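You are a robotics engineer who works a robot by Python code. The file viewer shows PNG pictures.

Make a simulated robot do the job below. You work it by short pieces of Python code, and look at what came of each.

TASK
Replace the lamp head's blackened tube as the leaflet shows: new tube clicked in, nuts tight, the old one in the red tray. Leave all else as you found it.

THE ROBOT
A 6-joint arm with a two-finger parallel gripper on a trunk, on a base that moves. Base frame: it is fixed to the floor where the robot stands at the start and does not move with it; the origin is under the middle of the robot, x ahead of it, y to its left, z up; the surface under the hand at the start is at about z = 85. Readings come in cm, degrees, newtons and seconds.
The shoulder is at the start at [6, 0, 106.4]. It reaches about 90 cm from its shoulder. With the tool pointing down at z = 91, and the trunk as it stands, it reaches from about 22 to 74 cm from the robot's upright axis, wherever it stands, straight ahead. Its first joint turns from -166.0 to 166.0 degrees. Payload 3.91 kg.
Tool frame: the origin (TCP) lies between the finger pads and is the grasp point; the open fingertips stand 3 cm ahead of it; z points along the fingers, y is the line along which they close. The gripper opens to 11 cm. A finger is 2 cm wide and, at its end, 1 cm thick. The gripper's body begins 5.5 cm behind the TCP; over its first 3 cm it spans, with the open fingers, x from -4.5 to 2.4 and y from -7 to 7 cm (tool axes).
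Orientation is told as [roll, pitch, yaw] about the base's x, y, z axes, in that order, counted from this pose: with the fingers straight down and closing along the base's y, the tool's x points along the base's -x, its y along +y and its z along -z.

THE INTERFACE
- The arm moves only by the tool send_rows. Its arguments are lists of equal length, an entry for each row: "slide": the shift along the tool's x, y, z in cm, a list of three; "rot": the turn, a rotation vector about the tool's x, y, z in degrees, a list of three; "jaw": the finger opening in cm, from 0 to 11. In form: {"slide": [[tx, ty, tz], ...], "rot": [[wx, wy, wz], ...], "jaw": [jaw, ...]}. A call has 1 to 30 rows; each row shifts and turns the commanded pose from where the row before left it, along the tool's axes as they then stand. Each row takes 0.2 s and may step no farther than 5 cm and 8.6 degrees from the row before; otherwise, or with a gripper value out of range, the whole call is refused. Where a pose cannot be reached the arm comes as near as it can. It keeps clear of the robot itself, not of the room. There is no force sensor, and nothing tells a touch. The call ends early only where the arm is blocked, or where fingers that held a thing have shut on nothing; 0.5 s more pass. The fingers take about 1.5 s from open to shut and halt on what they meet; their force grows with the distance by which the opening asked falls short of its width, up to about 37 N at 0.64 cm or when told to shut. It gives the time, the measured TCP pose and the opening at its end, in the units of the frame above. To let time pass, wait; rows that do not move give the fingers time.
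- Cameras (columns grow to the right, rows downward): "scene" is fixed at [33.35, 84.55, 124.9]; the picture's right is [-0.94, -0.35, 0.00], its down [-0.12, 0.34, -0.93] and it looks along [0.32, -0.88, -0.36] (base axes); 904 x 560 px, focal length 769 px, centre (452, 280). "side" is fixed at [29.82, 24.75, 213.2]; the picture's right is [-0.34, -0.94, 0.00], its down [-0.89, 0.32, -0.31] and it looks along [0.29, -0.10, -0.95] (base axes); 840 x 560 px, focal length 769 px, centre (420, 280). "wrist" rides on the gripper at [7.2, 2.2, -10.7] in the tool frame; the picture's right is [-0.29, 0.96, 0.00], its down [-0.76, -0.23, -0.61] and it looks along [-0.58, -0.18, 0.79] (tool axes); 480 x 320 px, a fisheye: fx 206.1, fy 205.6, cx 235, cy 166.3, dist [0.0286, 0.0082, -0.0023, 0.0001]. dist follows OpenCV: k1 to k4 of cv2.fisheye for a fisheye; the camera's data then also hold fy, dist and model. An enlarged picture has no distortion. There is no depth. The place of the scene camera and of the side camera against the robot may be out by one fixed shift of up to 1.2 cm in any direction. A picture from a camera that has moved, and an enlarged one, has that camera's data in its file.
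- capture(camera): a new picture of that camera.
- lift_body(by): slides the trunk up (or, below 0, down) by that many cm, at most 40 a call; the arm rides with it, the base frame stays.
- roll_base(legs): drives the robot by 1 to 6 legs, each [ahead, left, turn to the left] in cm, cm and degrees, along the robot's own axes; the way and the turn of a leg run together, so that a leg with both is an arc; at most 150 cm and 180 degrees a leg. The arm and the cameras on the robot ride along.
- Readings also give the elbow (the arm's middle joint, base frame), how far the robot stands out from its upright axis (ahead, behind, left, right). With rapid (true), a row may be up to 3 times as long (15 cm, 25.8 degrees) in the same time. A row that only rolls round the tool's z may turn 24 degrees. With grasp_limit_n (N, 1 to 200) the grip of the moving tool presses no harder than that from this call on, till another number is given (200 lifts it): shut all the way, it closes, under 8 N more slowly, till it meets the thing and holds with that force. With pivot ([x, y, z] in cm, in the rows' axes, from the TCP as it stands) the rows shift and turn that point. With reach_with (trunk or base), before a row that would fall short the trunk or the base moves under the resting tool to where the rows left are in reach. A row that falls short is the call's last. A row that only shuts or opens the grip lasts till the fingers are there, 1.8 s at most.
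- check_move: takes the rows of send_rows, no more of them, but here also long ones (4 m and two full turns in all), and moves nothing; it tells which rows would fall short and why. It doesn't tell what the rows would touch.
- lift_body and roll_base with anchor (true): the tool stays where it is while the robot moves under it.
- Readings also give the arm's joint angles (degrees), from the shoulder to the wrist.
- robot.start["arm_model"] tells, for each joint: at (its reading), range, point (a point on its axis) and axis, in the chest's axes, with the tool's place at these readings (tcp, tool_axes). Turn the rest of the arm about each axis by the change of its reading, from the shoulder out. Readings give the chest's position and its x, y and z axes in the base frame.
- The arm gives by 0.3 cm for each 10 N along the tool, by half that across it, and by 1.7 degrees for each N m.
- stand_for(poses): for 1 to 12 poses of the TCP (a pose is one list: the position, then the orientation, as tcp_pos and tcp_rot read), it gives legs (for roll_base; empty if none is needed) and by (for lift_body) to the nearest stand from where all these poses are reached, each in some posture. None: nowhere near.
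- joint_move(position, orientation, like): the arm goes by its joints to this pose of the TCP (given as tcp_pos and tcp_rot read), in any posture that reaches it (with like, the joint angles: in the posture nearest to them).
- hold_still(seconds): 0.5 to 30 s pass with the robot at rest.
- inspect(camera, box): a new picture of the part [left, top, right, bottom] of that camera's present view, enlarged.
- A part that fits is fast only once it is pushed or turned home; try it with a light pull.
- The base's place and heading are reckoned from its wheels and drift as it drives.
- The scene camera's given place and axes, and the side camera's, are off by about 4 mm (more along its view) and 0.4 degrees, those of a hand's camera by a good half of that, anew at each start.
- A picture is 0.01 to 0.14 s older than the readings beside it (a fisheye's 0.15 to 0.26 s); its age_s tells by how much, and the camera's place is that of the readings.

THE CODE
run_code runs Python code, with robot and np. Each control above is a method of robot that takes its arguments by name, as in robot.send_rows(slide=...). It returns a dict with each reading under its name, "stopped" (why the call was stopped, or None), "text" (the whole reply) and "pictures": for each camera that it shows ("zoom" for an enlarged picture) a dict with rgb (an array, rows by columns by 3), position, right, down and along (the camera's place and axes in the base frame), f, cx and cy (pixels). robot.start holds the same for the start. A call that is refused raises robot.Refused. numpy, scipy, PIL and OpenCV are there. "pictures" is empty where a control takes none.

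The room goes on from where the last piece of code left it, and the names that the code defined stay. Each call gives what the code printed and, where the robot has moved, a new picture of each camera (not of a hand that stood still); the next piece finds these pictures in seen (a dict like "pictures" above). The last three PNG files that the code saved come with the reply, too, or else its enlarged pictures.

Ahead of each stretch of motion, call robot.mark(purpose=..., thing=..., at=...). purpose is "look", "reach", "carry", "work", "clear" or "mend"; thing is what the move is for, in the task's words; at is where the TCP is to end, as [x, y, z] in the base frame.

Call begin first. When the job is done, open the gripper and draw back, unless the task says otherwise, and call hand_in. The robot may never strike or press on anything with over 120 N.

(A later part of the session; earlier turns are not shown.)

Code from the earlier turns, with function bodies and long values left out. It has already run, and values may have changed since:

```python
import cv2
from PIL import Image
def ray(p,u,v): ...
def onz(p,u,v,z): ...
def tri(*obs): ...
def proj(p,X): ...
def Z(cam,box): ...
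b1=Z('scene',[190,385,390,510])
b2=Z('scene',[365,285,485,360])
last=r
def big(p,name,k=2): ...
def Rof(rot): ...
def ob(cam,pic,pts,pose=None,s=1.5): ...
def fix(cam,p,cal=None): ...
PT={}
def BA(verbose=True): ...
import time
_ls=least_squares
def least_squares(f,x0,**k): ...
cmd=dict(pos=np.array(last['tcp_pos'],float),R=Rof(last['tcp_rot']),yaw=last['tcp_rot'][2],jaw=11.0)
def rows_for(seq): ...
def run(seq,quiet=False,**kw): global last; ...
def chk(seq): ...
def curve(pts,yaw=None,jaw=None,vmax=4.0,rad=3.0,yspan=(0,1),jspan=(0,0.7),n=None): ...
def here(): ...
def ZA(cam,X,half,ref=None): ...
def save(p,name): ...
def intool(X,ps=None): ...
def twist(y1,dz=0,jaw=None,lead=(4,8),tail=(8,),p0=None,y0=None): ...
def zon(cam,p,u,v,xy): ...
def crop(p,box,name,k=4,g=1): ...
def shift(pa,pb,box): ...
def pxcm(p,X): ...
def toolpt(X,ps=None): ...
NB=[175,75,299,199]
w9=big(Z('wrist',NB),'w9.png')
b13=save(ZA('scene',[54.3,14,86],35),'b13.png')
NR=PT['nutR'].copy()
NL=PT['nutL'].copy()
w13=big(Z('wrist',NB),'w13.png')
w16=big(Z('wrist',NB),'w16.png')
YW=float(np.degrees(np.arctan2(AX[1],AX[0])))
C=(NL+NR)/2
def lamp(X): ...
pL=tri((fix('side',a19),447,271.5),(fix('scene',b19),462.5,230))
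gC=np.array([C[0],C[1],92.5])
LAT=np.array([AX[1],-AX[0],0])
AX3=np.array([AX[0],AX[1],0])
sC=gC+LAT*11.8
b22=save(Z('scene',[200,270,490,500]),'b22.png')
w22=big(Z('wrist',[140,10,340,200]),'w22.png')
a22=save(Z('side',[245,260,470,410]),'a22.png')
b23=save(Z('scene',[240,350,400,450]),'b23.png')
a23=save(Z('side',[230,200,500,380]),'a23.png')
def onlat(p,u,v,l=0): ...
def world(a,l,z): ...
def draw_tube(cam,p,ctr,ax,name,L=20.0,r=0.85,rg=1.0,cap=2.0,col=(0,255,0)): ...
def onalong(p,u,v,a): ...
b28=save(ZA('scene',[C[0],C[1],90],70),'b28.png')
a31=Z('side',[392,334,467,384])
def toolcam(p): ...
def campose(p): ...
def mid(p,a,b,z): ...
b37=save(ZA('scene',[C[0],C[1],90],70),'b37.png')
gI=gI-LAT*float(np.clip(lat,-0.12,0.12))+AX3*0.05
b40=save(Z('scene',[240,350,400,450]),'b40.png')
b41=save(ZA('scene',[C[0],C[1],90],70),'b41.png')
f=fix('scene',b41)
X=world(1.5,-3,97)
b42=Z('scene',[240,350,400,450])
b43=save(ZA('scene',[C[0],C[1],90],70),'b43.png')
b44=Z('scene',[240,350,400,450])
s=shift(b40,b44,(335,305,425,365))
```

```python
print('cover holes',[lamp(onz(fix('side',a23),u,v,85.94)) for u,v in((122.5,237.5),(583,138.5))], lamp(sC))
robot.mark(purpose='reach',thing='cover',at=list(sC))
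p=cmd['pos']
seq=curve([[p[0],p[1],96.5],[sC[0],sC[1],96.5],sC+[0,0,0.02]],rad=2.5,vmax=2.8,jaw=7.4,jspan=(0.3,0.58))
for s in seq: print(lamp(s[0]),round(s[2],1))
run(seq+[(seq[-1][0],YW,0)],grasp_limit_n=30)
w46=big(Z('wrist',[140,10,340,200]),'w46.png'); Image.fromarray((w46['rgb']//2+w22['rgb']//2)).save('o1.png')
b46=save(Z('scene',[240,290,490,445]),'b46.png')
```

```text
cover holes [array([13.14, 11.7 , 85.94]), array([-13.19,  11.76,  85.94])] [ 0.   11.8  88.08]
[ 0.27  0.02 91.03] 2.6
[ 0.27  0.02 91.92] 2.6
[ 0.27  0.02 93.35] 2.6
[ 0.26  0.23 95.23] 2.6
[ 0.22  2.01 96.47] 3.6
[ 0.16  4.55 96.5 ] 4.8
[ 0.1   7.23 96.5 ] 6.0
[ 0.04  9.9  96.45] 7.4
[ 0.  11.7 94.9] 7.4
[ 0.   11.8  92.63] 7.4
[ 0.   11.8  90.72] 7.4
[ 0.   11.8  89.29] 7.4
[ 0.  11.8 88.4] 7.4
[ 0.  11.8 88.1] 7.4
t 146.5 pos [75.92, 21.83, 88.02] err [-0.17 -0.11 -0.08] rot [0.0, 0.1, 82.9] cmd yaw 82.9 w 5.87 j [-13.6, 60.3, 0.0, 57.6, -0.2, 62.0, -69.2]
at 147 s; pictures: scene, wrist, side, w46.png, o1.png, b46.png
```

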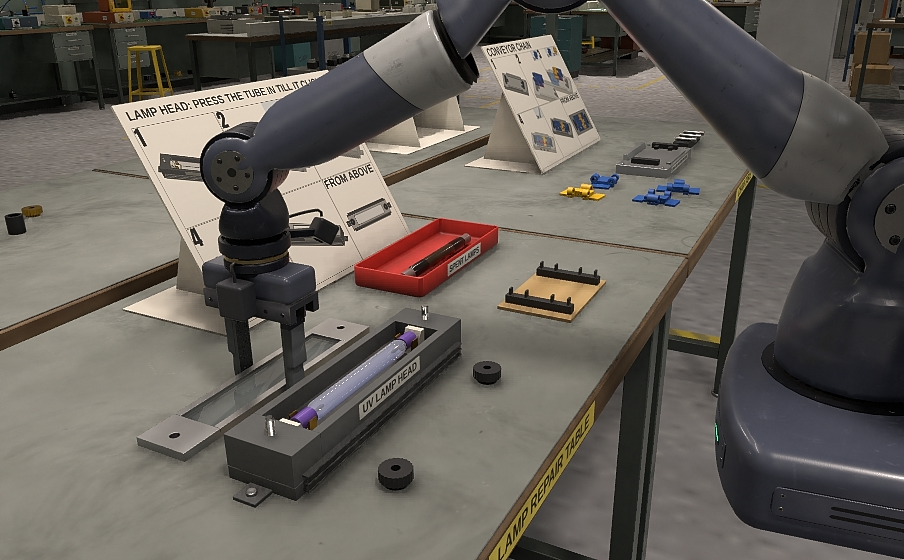

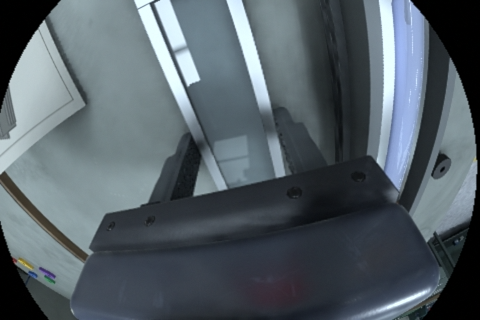

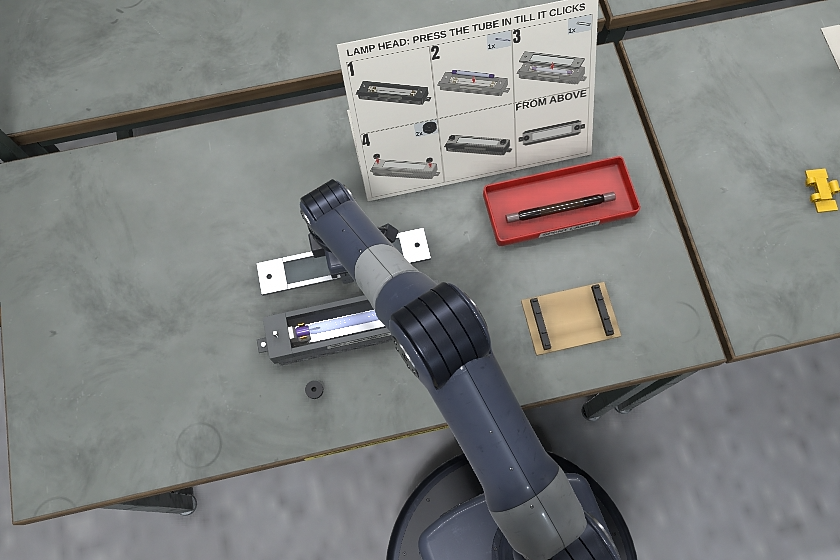

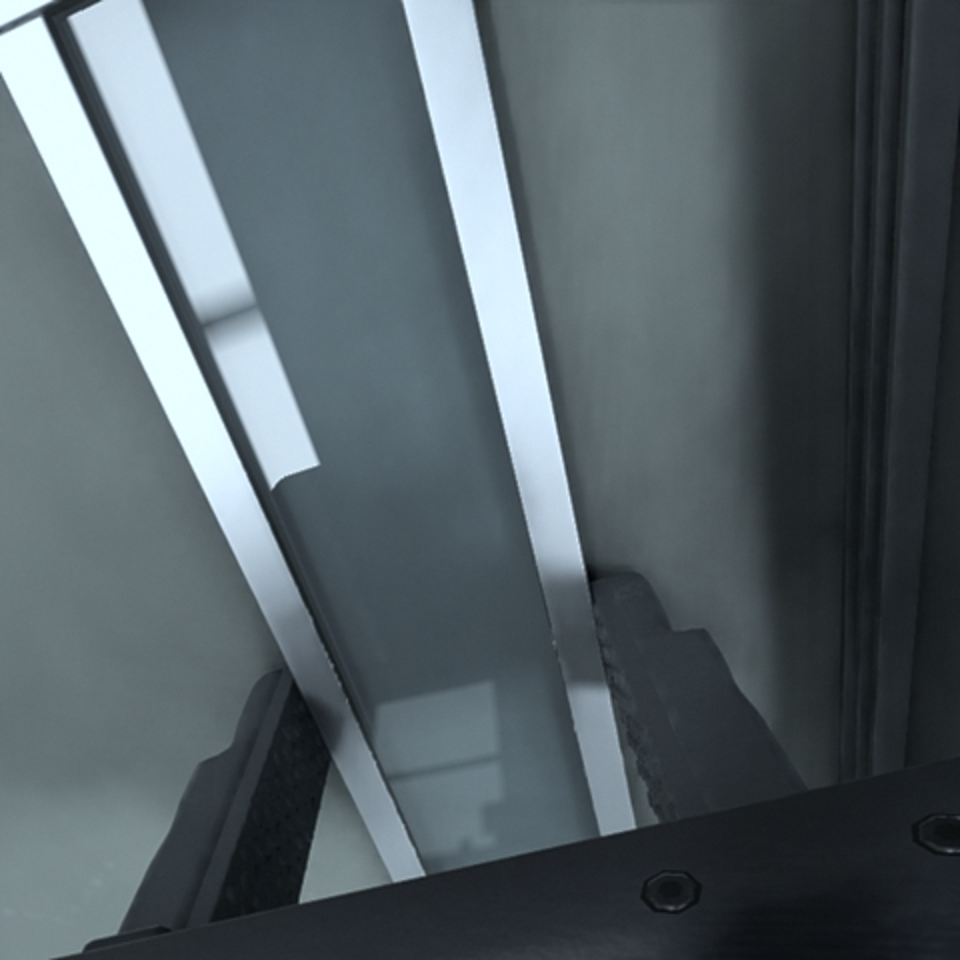

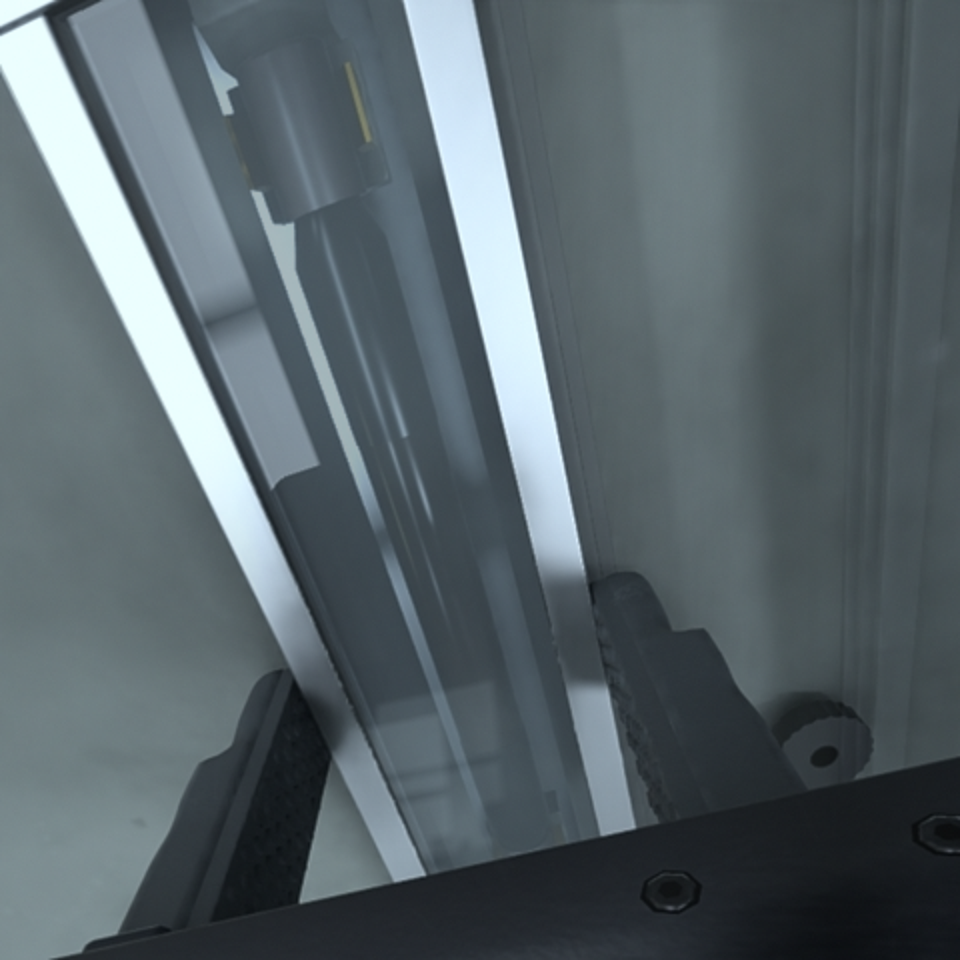

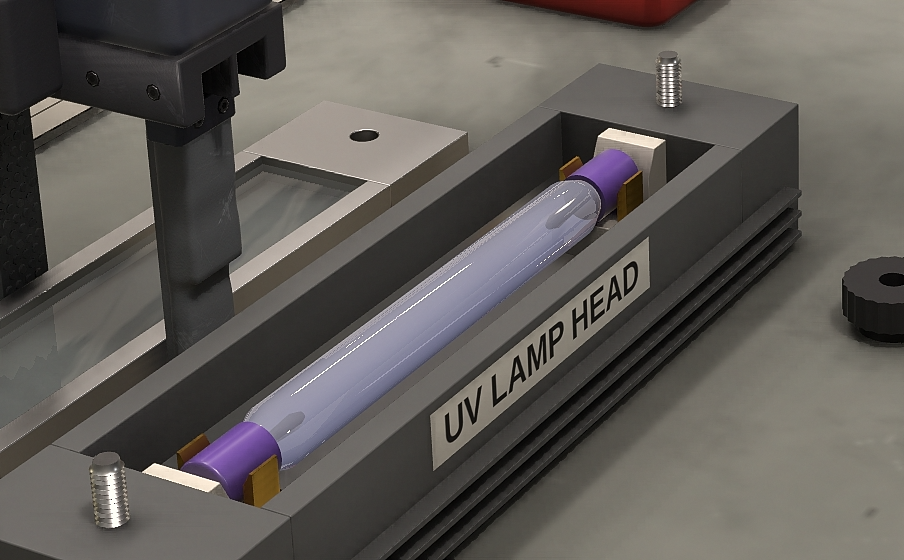

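```python
gC2=gC+AX3*0.05+LAT*0.1
robot.mark(purpose='carry',thing='cover',at=list(gC2))
run(curve([[sC[0],sC[1],96.8],[gC2[0],gC2[1],96.8],gC2+[0,0,2.2]],rad=2.5,vmax=2.4))
b47=save(Z('scene',[200,270,490,500]),'b47.png'); a47=save(Z('side',[245,260,470,410]),'a47.png')
def lshift(pa,pb,uv,h=(20,14),sr=45):
    A=cv2.cvtColor(pa['rgb'],cv2.COLOR_RGB2GRAY).astype(np.float32); B=cv2.cvtColor(pb['rgb'],cv2.COLOR_RGB2GRAY).astype(np.float32)
    u,v=int(uv[0]),int(uv[1]); T=A[v-h[1]:v+h[1],u-h[0]:u+h[0]]; x0,y0=max(0,u-h[0]-sr),max(0,v-h[1]-sr)
    m=cv2.matchTemplate(B[y0:v+h[1]+sr,x0:u+h[0]+sr],T,cv2.TM_CCOEFF_NORMED); _,q,_,(x,y)=cv2.minMaxLoc(m)
    sp=lambda a,b,c: 0.5*(a-c)/(a-2*b+c)
    return uv[0]+x0+x+float(sp(*m[y,x-1:x+2]))-(u-h[0]),uv[1]+y0+y+float(sp(*m[y-1:y+2,x]))-(v-h[1])
def holes(a,b):
    out=[]
    for u,v in (((106,263.5),(264.5,311)),((703,132.5),(647,48))):
        uu,vv=lshift(a22,a,u,(16,16)),lshift(b22,b,v); X,e=tri((fix('side',a),*uu),(fix('scene',b),*vv)); out.append(lamp(X)); print(np.array(uu),np.array(vv),lamp(X),e)
    return out
H=holes(a47,b47); print(lamp(NL),lamp(NR))
```

```text
t 149.7 pos [64.34, 23.38, 94.66] err [-0.15 -0.06 -0.04] rot [0.0, 0.1, 82.9] cmd yaw 82.9 w 5.87 j [-18.6, 40.3, 0.0, 82.9, -0.2, 56.8, -64.2]
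[106.58 264.54] [262.78 322.83] [13.15  0.03 92.43] [0.028, 0.028]
[701.36 133.75] [645.24  56.83] [-13.17   0.04  92.51] [0.003, 0.003]
[13.16  0.   91.86] [-13.16   0.    91.86]
at 150 s; pictures: scene, wrist, side, b47.png, a47.png
```

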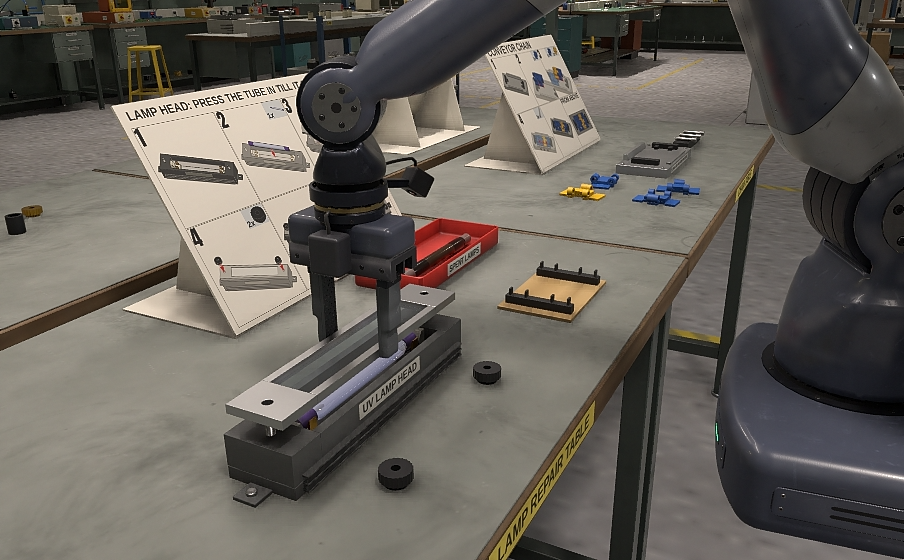

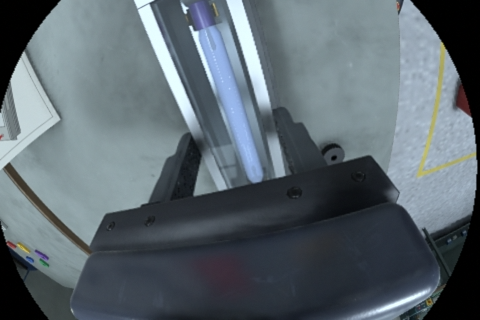

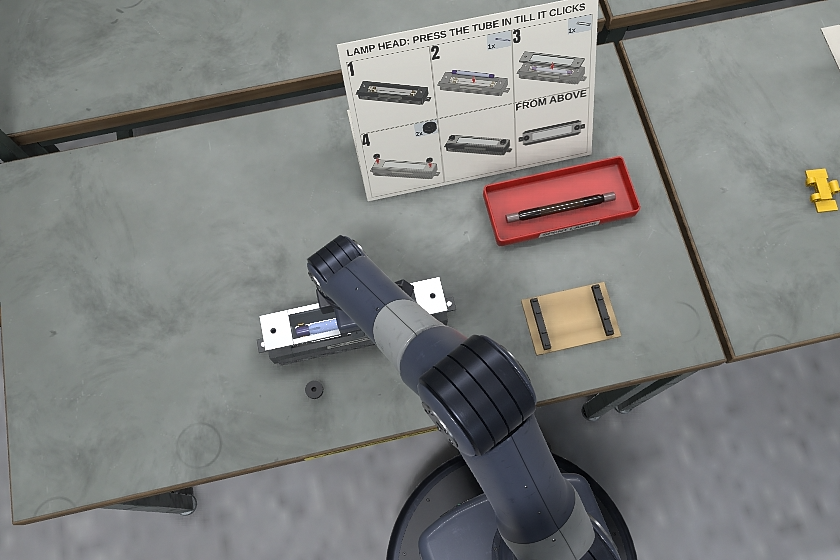

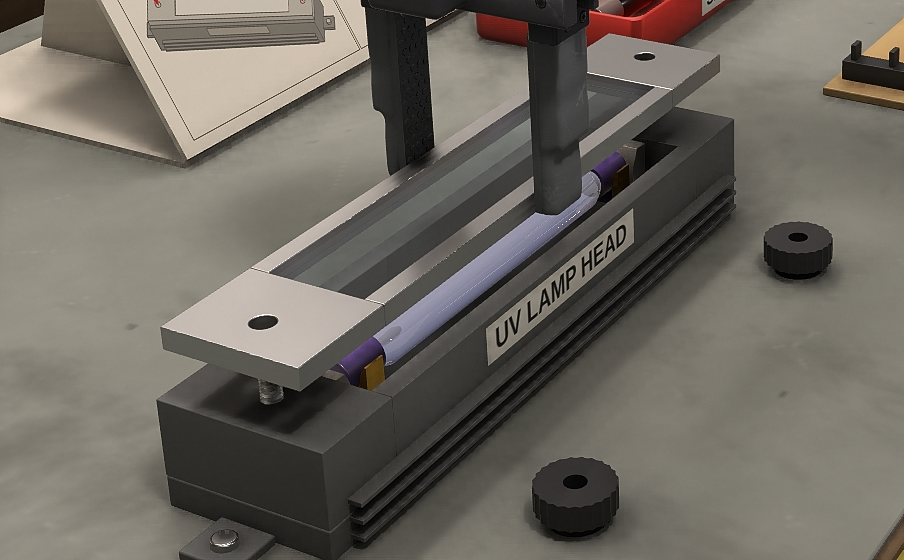

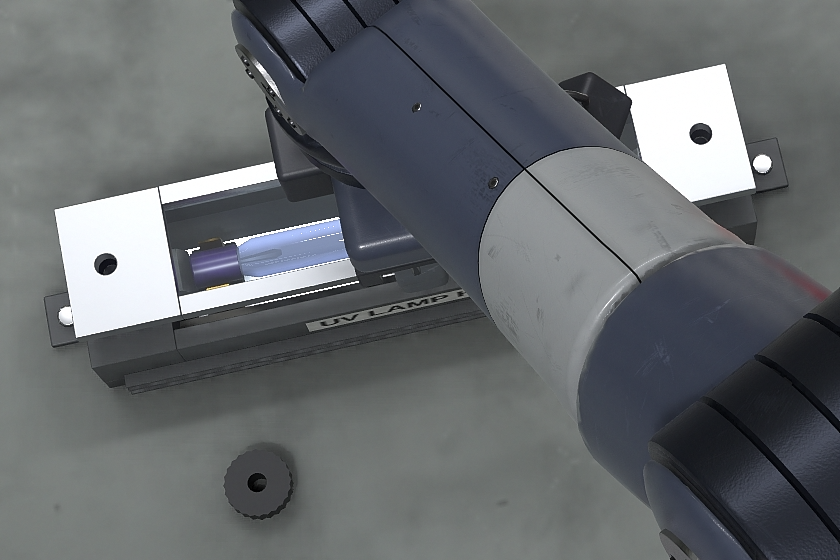

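```python
gC2=gC2-LAT*0.03
robot.mark(purpose='carry',thing='cover',at=list(gC2))
run([(gC2+[0,0,z],YW,0) for z in (2.1,1.9,1.7,1.5,1.25,0.95,0.65,0.35,0.12,0,0)])
b48=save(Z('scene',[190,385,390,510]),'b48.png'); b49=save(Z('scene',[365,285,485,360]),'b49.png')
print(np.array(lshift(b1,b48,(429,266)))-(429,266), np.array(lshift(b2,b49,(680,189)))-(680,189))
save(a31,'a31.png');
```

```text
t 152.2 pos [64.39, 23.31, 92.57] err [-0.07 -0.14  0.07] rot [0.0, 0.1, 82.9] cmd yaw 82.9 w 5.87 j [-18.7, 42.5, 0.0, 83.7, -0.2, 53.9, -64.1]
[-2.03  0.89] [-3.77 -1.39]
at 152 s; pictures: scene, wrist, side, b48.png, b49.png, a31.png
```

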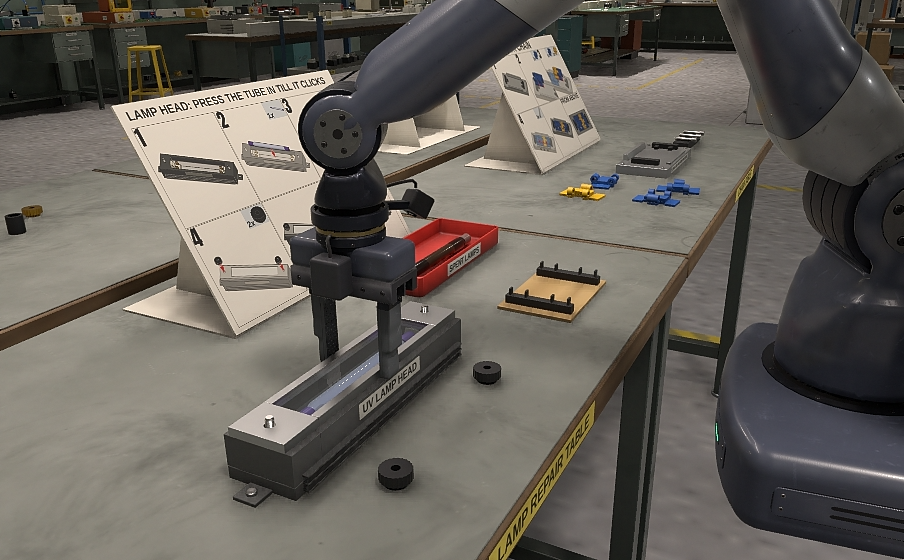

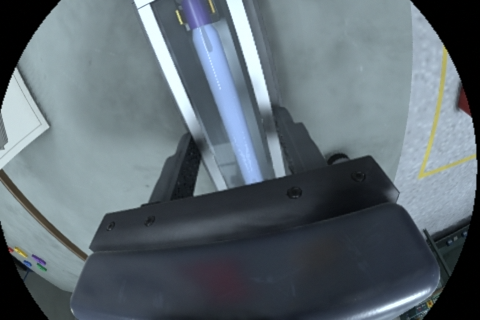

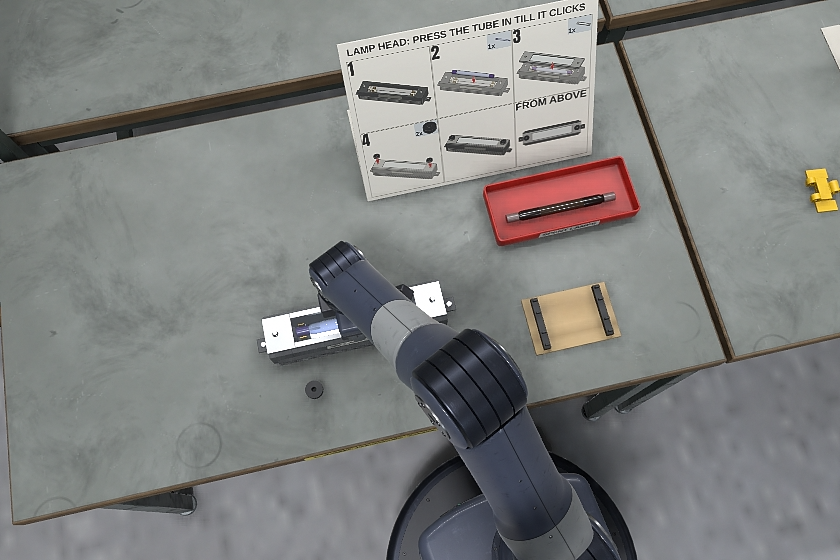

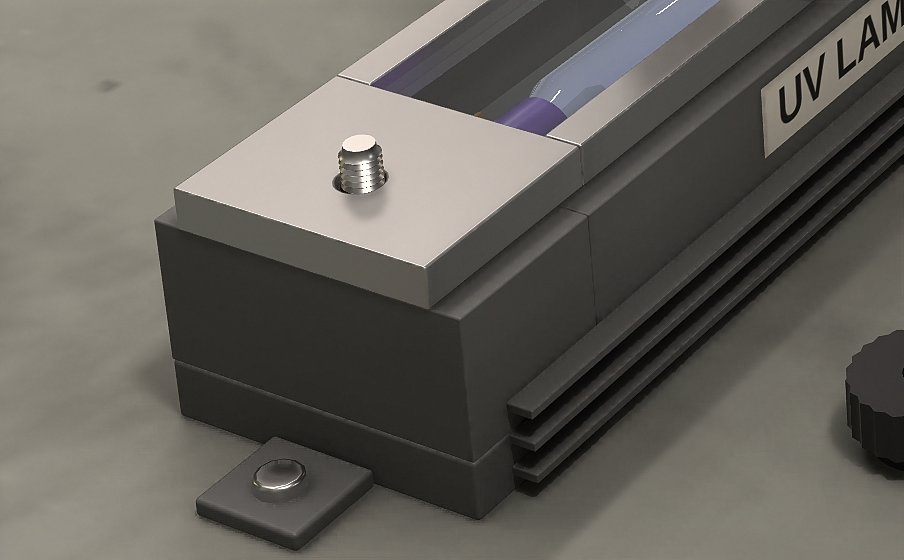

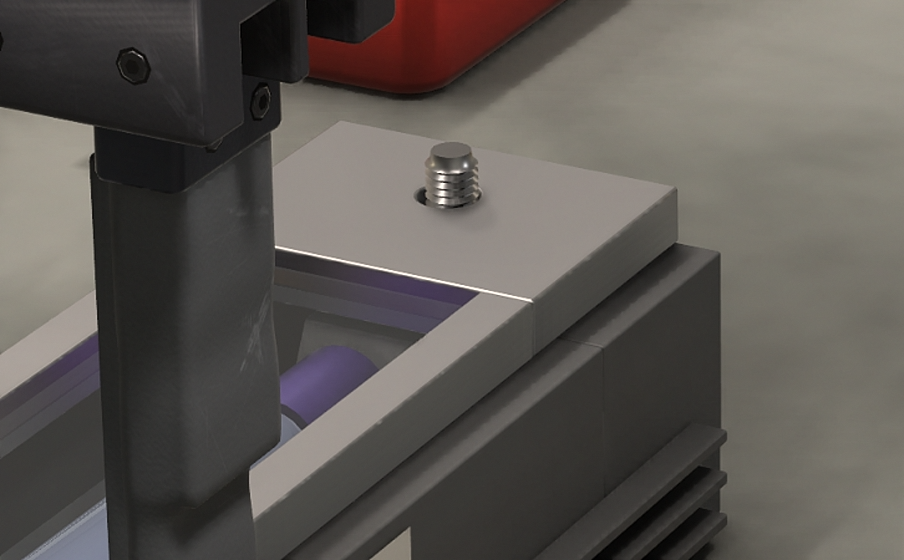

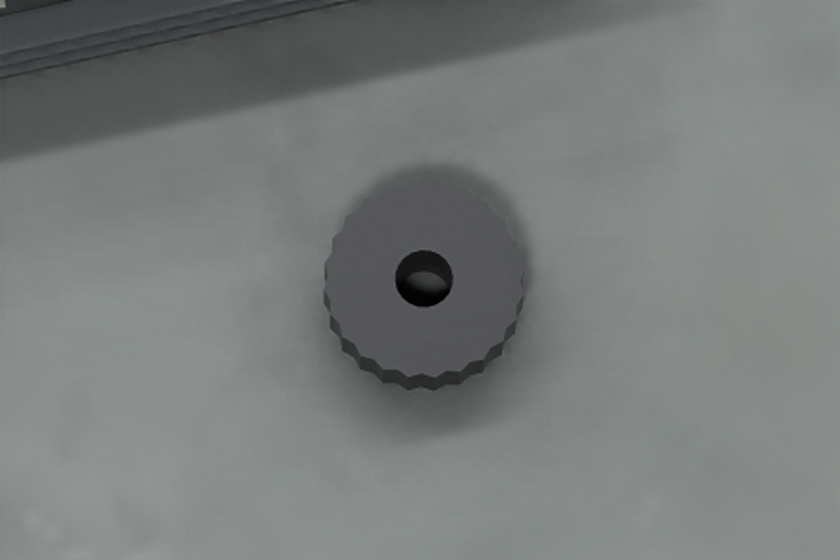

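```python
pR=tri((fix('side',a31),424.5,278.8),(fix('scene',b13),457.5,243.5)); print(pR,pL)
robot.mark(purpose='clear',thing='cover',at=[gC2[0],gC2[1],97])
run([(gC2,YW,7.0)],grasp_limit_n=200)
kL=np.array([pL[0][0]+0.1,pL[0][1]+0.08,88.32])
robot.mark(purpose='reach',thing='left nut',at=list(kL))
run(curve([[gC2[0],gC2[1],98],[kL[0],kL[1],98],kL+[0,0,2.2]],yaw=150,jaw=4.6,rad=3,yspan=(0.22,0.95),jspan=(0.35,0.7),vmax=3.2))
w50=big(Z('wrist',NB),'w50.png'); b50=save(ZA('scene',pL[0]+[0,0,1],55),'b50.png')
```

```text
(array([54.32, 13.89, 86.56]), [0.004, 0.004]) (array([56.06, 33.6 , 86.54]), [0.003, 0.003])
t 152.8 pos [64.42, 23.26, 92.61] err [-0.04 -0.19  0.11] rot [0.0, 0.2, 82.9] cmd yaw 82.9 w 6.96 j [-18.6, 42.5, 0.0, 83.6, -0.2, 54.0, -64.1]
t 155.9 pos [56.02, 33.57, 90.54] err [-0.14 -0.11  0.02] rot [0.2, -0.1, 149.9] cmd yaw 150.0 w 4.59 j [-34.5, 41.4, 0.0, 90.5, -0.1, 48.2, -115.3]
at 156 s; pictures: scene, wrist, side, w50.png, b50.png
```

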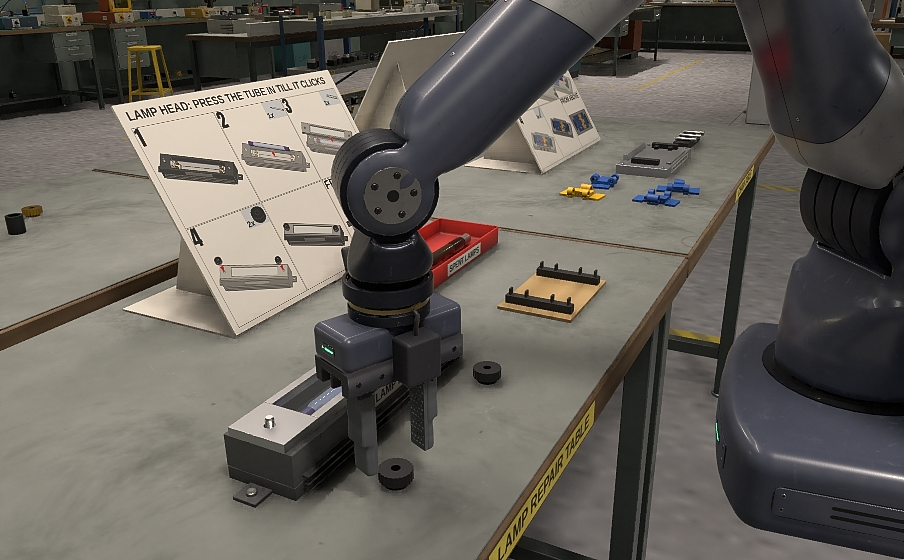

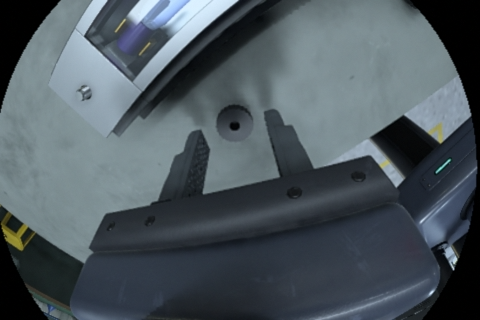

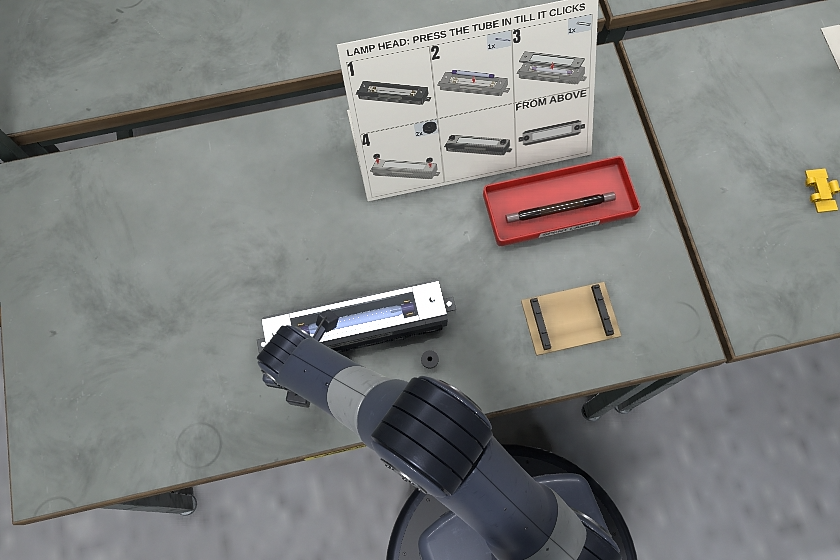

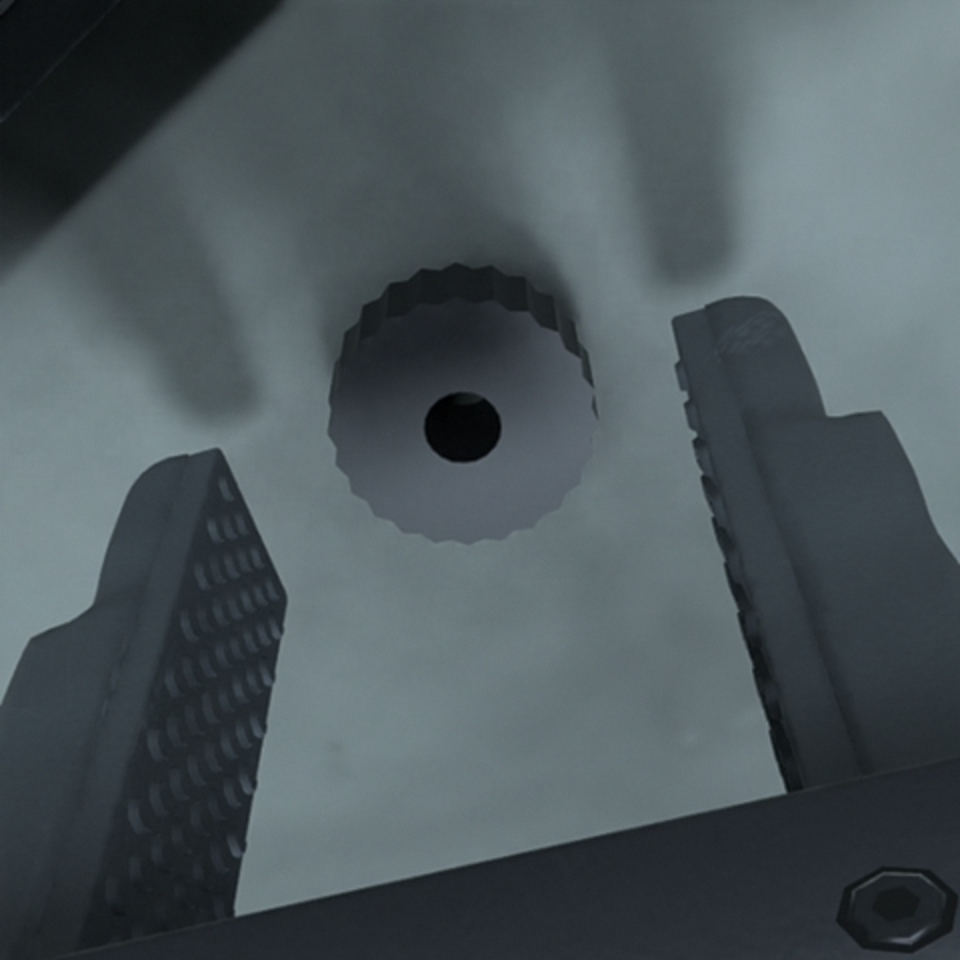

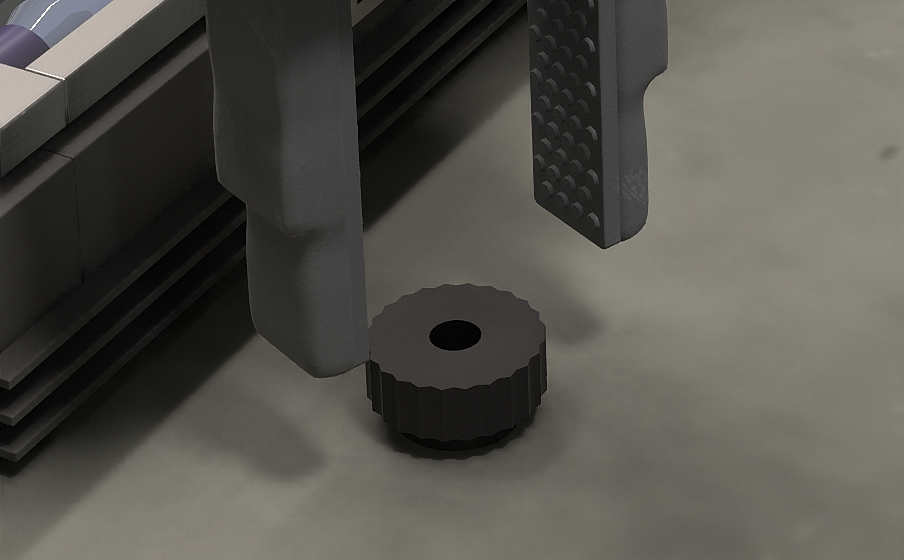

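```python
q=onz(toolcam(w50),463,427.5,3.98); print('now',q,'refs',onz(toolcam(w13),463.5,513.5,1.78),onz(toolcam(w9),465.5,507.5,1.88),onz(toolcam(w16),464.5,502.5,2.05))
d=cmd['R']@np.array([q[0],q[1],0]); d=np.clip(d,-0.2,0.2); kL=kL+d; print(d)
run(curve([kL+[0,0,1.5],kL],vmax=1.0,rad=0.3)+[(kL,150,0)])
w51=big(Z('wrist',NB),'w51.png')
hL=np.array([NL[0]+0.08,NL[1]+0.08,94.75])
robot.mark(purpose='carry',thing='left nut',at=[hL[0],hL[1],94.15])
run(curve([[kL[0],kL[1],97.6],[hL[0],hL[1],97.6],hL],yaw=172,rad=2.5,vmax=2.8,yspan=(0.2,0.9)))
w52=big(Z('wrist',NB),'w52.png'); b52=save(ZA('scene',NL,50),'b52.png')
```

```text
now [-0.03 -0.07  3.98] refs [ 0.14 -0.02  1.78] [0.14 0.01 1.88] [ 0.11 -0.01  2.05]
[0.01 0.07 0.  ]
t 157.6 pos [56.08, 33.55, 88.29] err [-0.09 -0.2  -0.03] rot [0.0, 0.3, 149.8] cmd yaw 150 w 2.81 j [-34.6, 44.0, 0.0, 91.1, -0.4, 44.7, -114.8]
t 160.5 pos [66.12, 36.5, 94.81] err [ 0.02 -0.04  0.06] rot [0.4, -0.1, 172.0] cmd yaw 172.0 w 2.81 j [-31.1, 49.4, 0.0, 65.8, -0.2, 64.9, -140.8]
at 160 s; pictures: scene, wrist, side, w51.png, w52.png, b52.png
```

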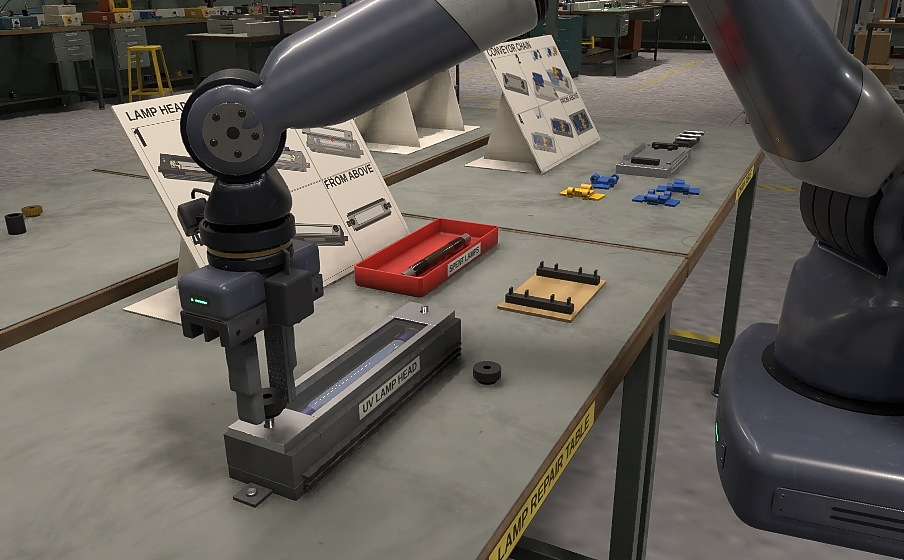

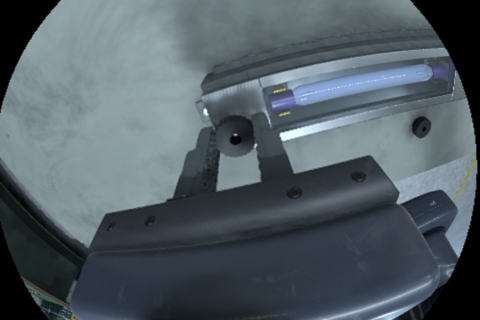

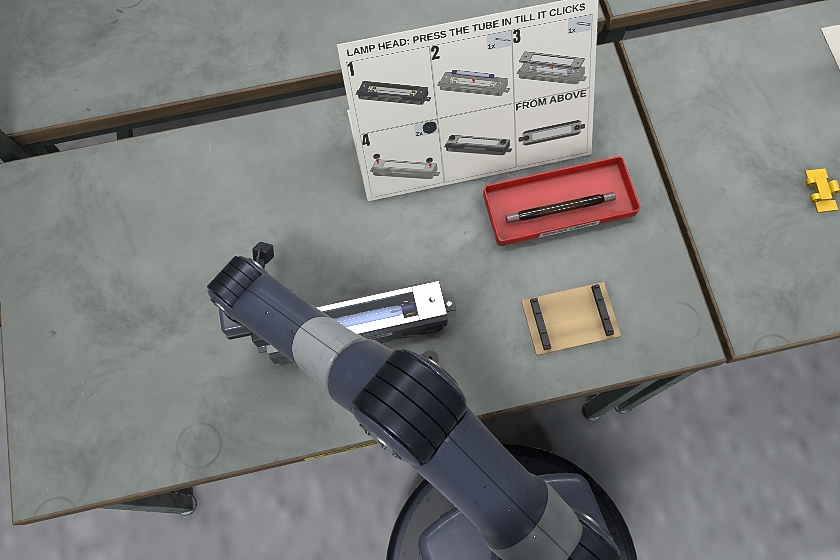

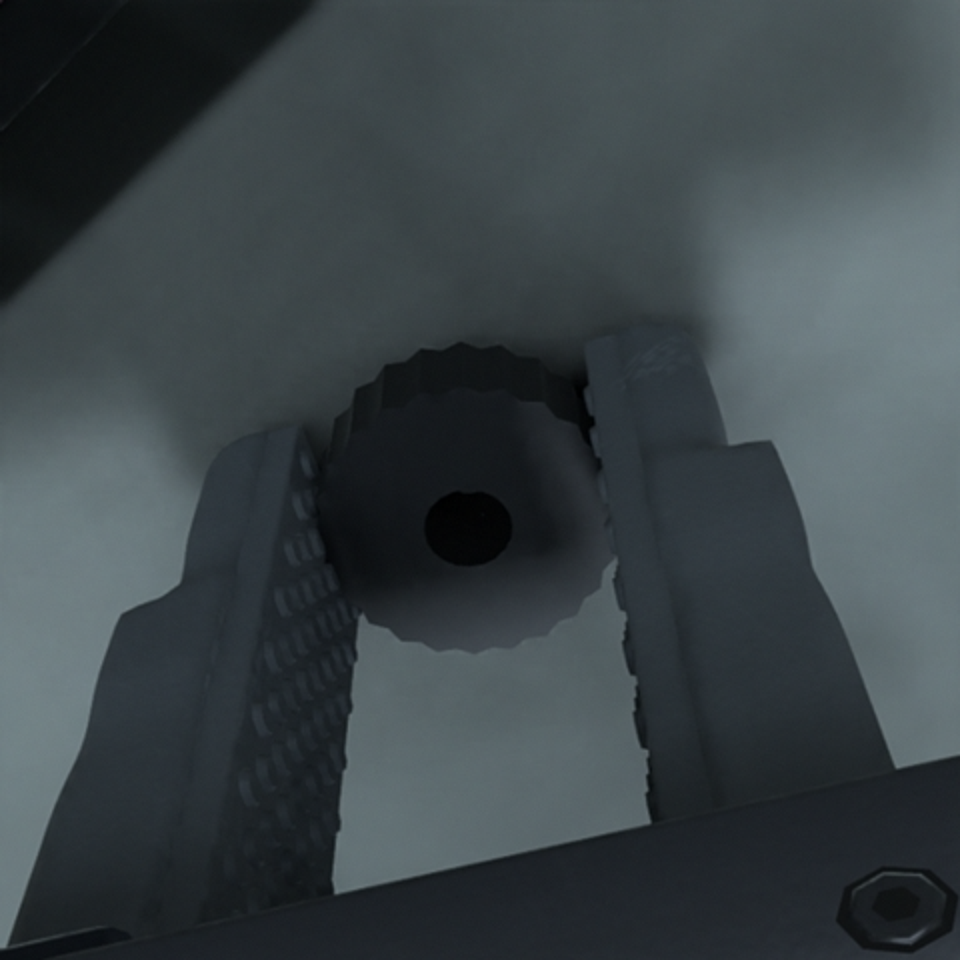

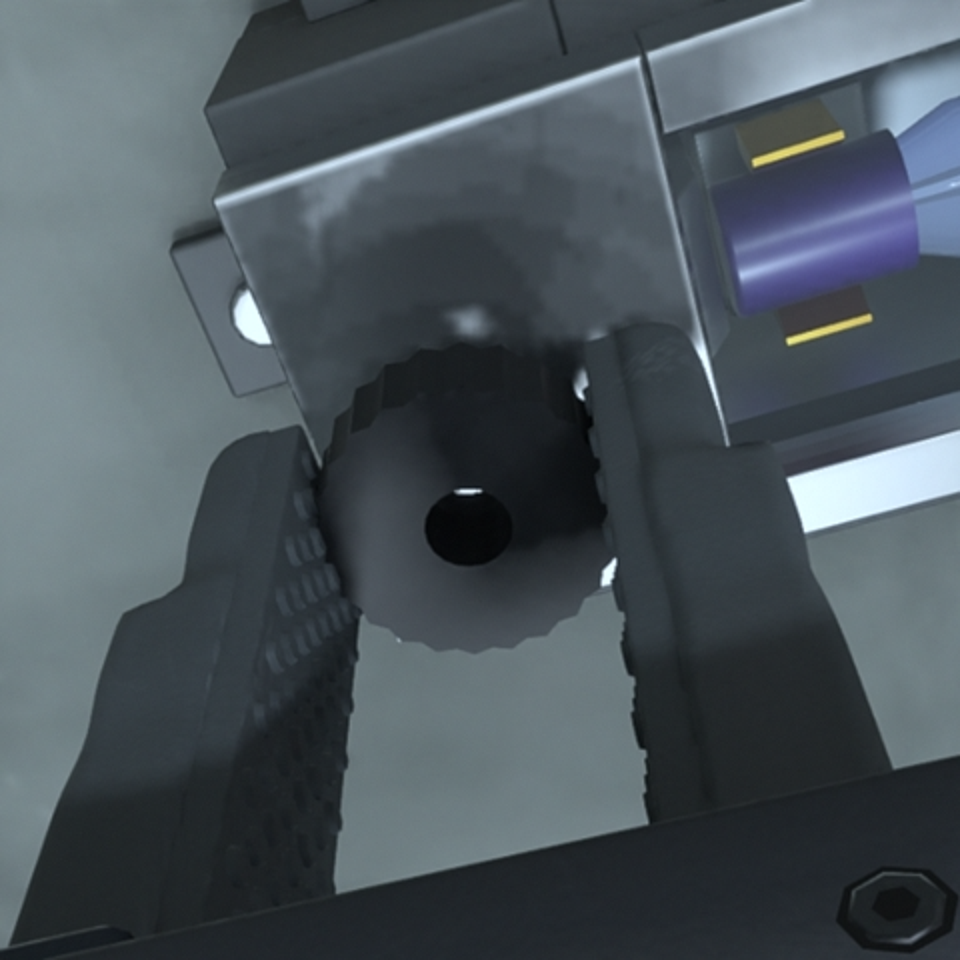

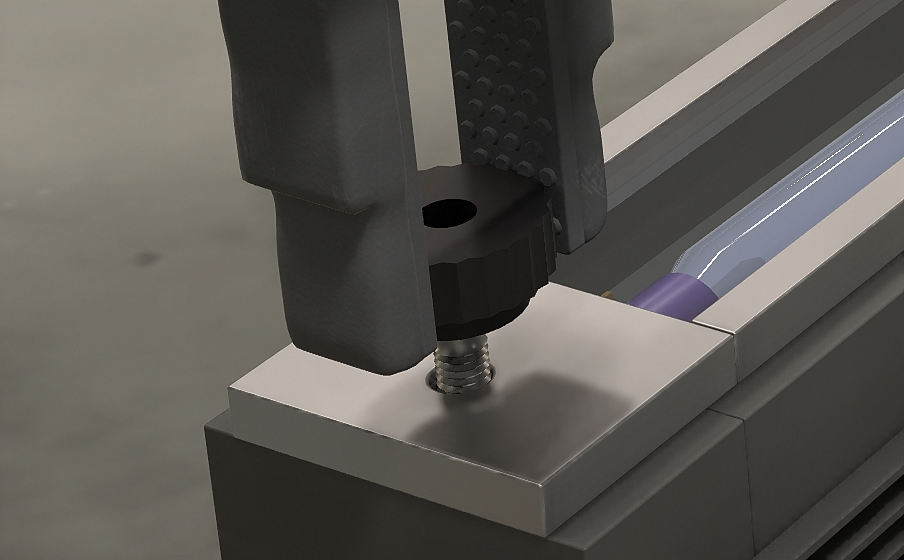

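```python
def fitpose(p,pairs):
    tc=toolcam(p); x0=np.r_[last['tcp_pos'],last['tcp_rot']]
    def res(x):
        R=Rof(x[3:]); return np.concatenate([(proj(tc,R.T@(np.array(X)-x[:3]))-np.array(uv)-.5)/2 for X,uv in pairs]+[(x-x0)/[.3,.3,.08,.15,.15,.3]])
    s=_ls(res,x0); print('fit',s.x,'res',s.fun[:-6]); return dict(pos=s.x[:3],rot=s.x[3:])
ps=fitpose(w52,[(PT['bodyLF'],(206,109)),(PT['tabLF'],(172,249)),(PT['tabLN'],(235,396)),(world(9.48,1.11,88.97),(753,164)),(world(8.47,1.11,88.97),(843,133)),(world(9.48,-1.08,88.96),(787,342)),(world(8.48,-1.08,88.96),(871,317))])
nt=onz(toolcam(w52),468.5,527.5,1.76); print('nut in tool',nt); Xn=toolpt(nt,ps); print('nut world',Xn,Xn-NL)
print('scene',zon('scene',b52,446,213,Xn), [onz(fix('scene',b52),446.5,213.5,z)-NL for z in (92.95,93.0,93.05)])
```

```text
fit [ 66.    36.53  94.86   0.33  -0.09 172.09] res [ 0.2   0.18 -1.1  -0.22  0.29  0.73  0.1  -0.33  0.45  0.82  0.08 -0.64
 -0.18 -0.37]
nut in tool [-0.01 -0.01  1.76]
nut world [65.99 36.53 93.1 ] [-0.03  0.06  1.24]
scene [65.99 36.53 93.1 ] [array([ 0.13, -0.16,  1.09]), array([ 0.08, -0.09,  1.14]), array([ 0.02, -0.01,  1.19])]
at 160 s; pictures: none, as the robot has not moved
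```

```python
tL=hL+[0.02,-0.04,0]
robot.mark(purpose='carry',thing='left nut',at=[tL[0],tL[1],94.0])
run([(np.array([tL[0],tL[1],z]),172,0) for z in (94.6,94.4,94.2,94.05,93.92)])
b53=save(ZA('scene',NL,50),'b53.png')
uv=lshift(b52,b53,(450,213),(24,18),60); X=zon('scene',b53,uv[0]-4,uv[1],NL); print('rise',X-NL)
if X[2]-NL[2]<0.66:
    robot.mark(purpose='work',thing='left nut (screw on)',at=[tL[0],tL[1],93.8])
    run(twist(-138,dz=-0.15))
    b54=save(ZA('scene',NL,50),'b54.png'); w54=big(Z('wrist',NB),'w54.png')
```

```text
t 161.6 pos [66.07, 36.56, 94.08] err [-0.05  0.06  0.16] rot [0.3, -0.2, 172.0] cmd yaw 172 w 2.81 j [-31.1, 50.0, 0.0, 66.1, -0.1, 64.0, -140.8]
rise [0.02 0.01 0.48]
t 165.2 pos [65.97, 36.5, 93.91] err [-0.15 -0.    0.14] rot [0.0, 0.0, -137.8] cmd yaw -138.0 w 2.81 j [-31.1, 50.0, 0.0, 66.4, 0.0, 63.4, 168.9]
at 165 s; pictures: scene, wrist, side, b53.png, b54.png, w54.png
```

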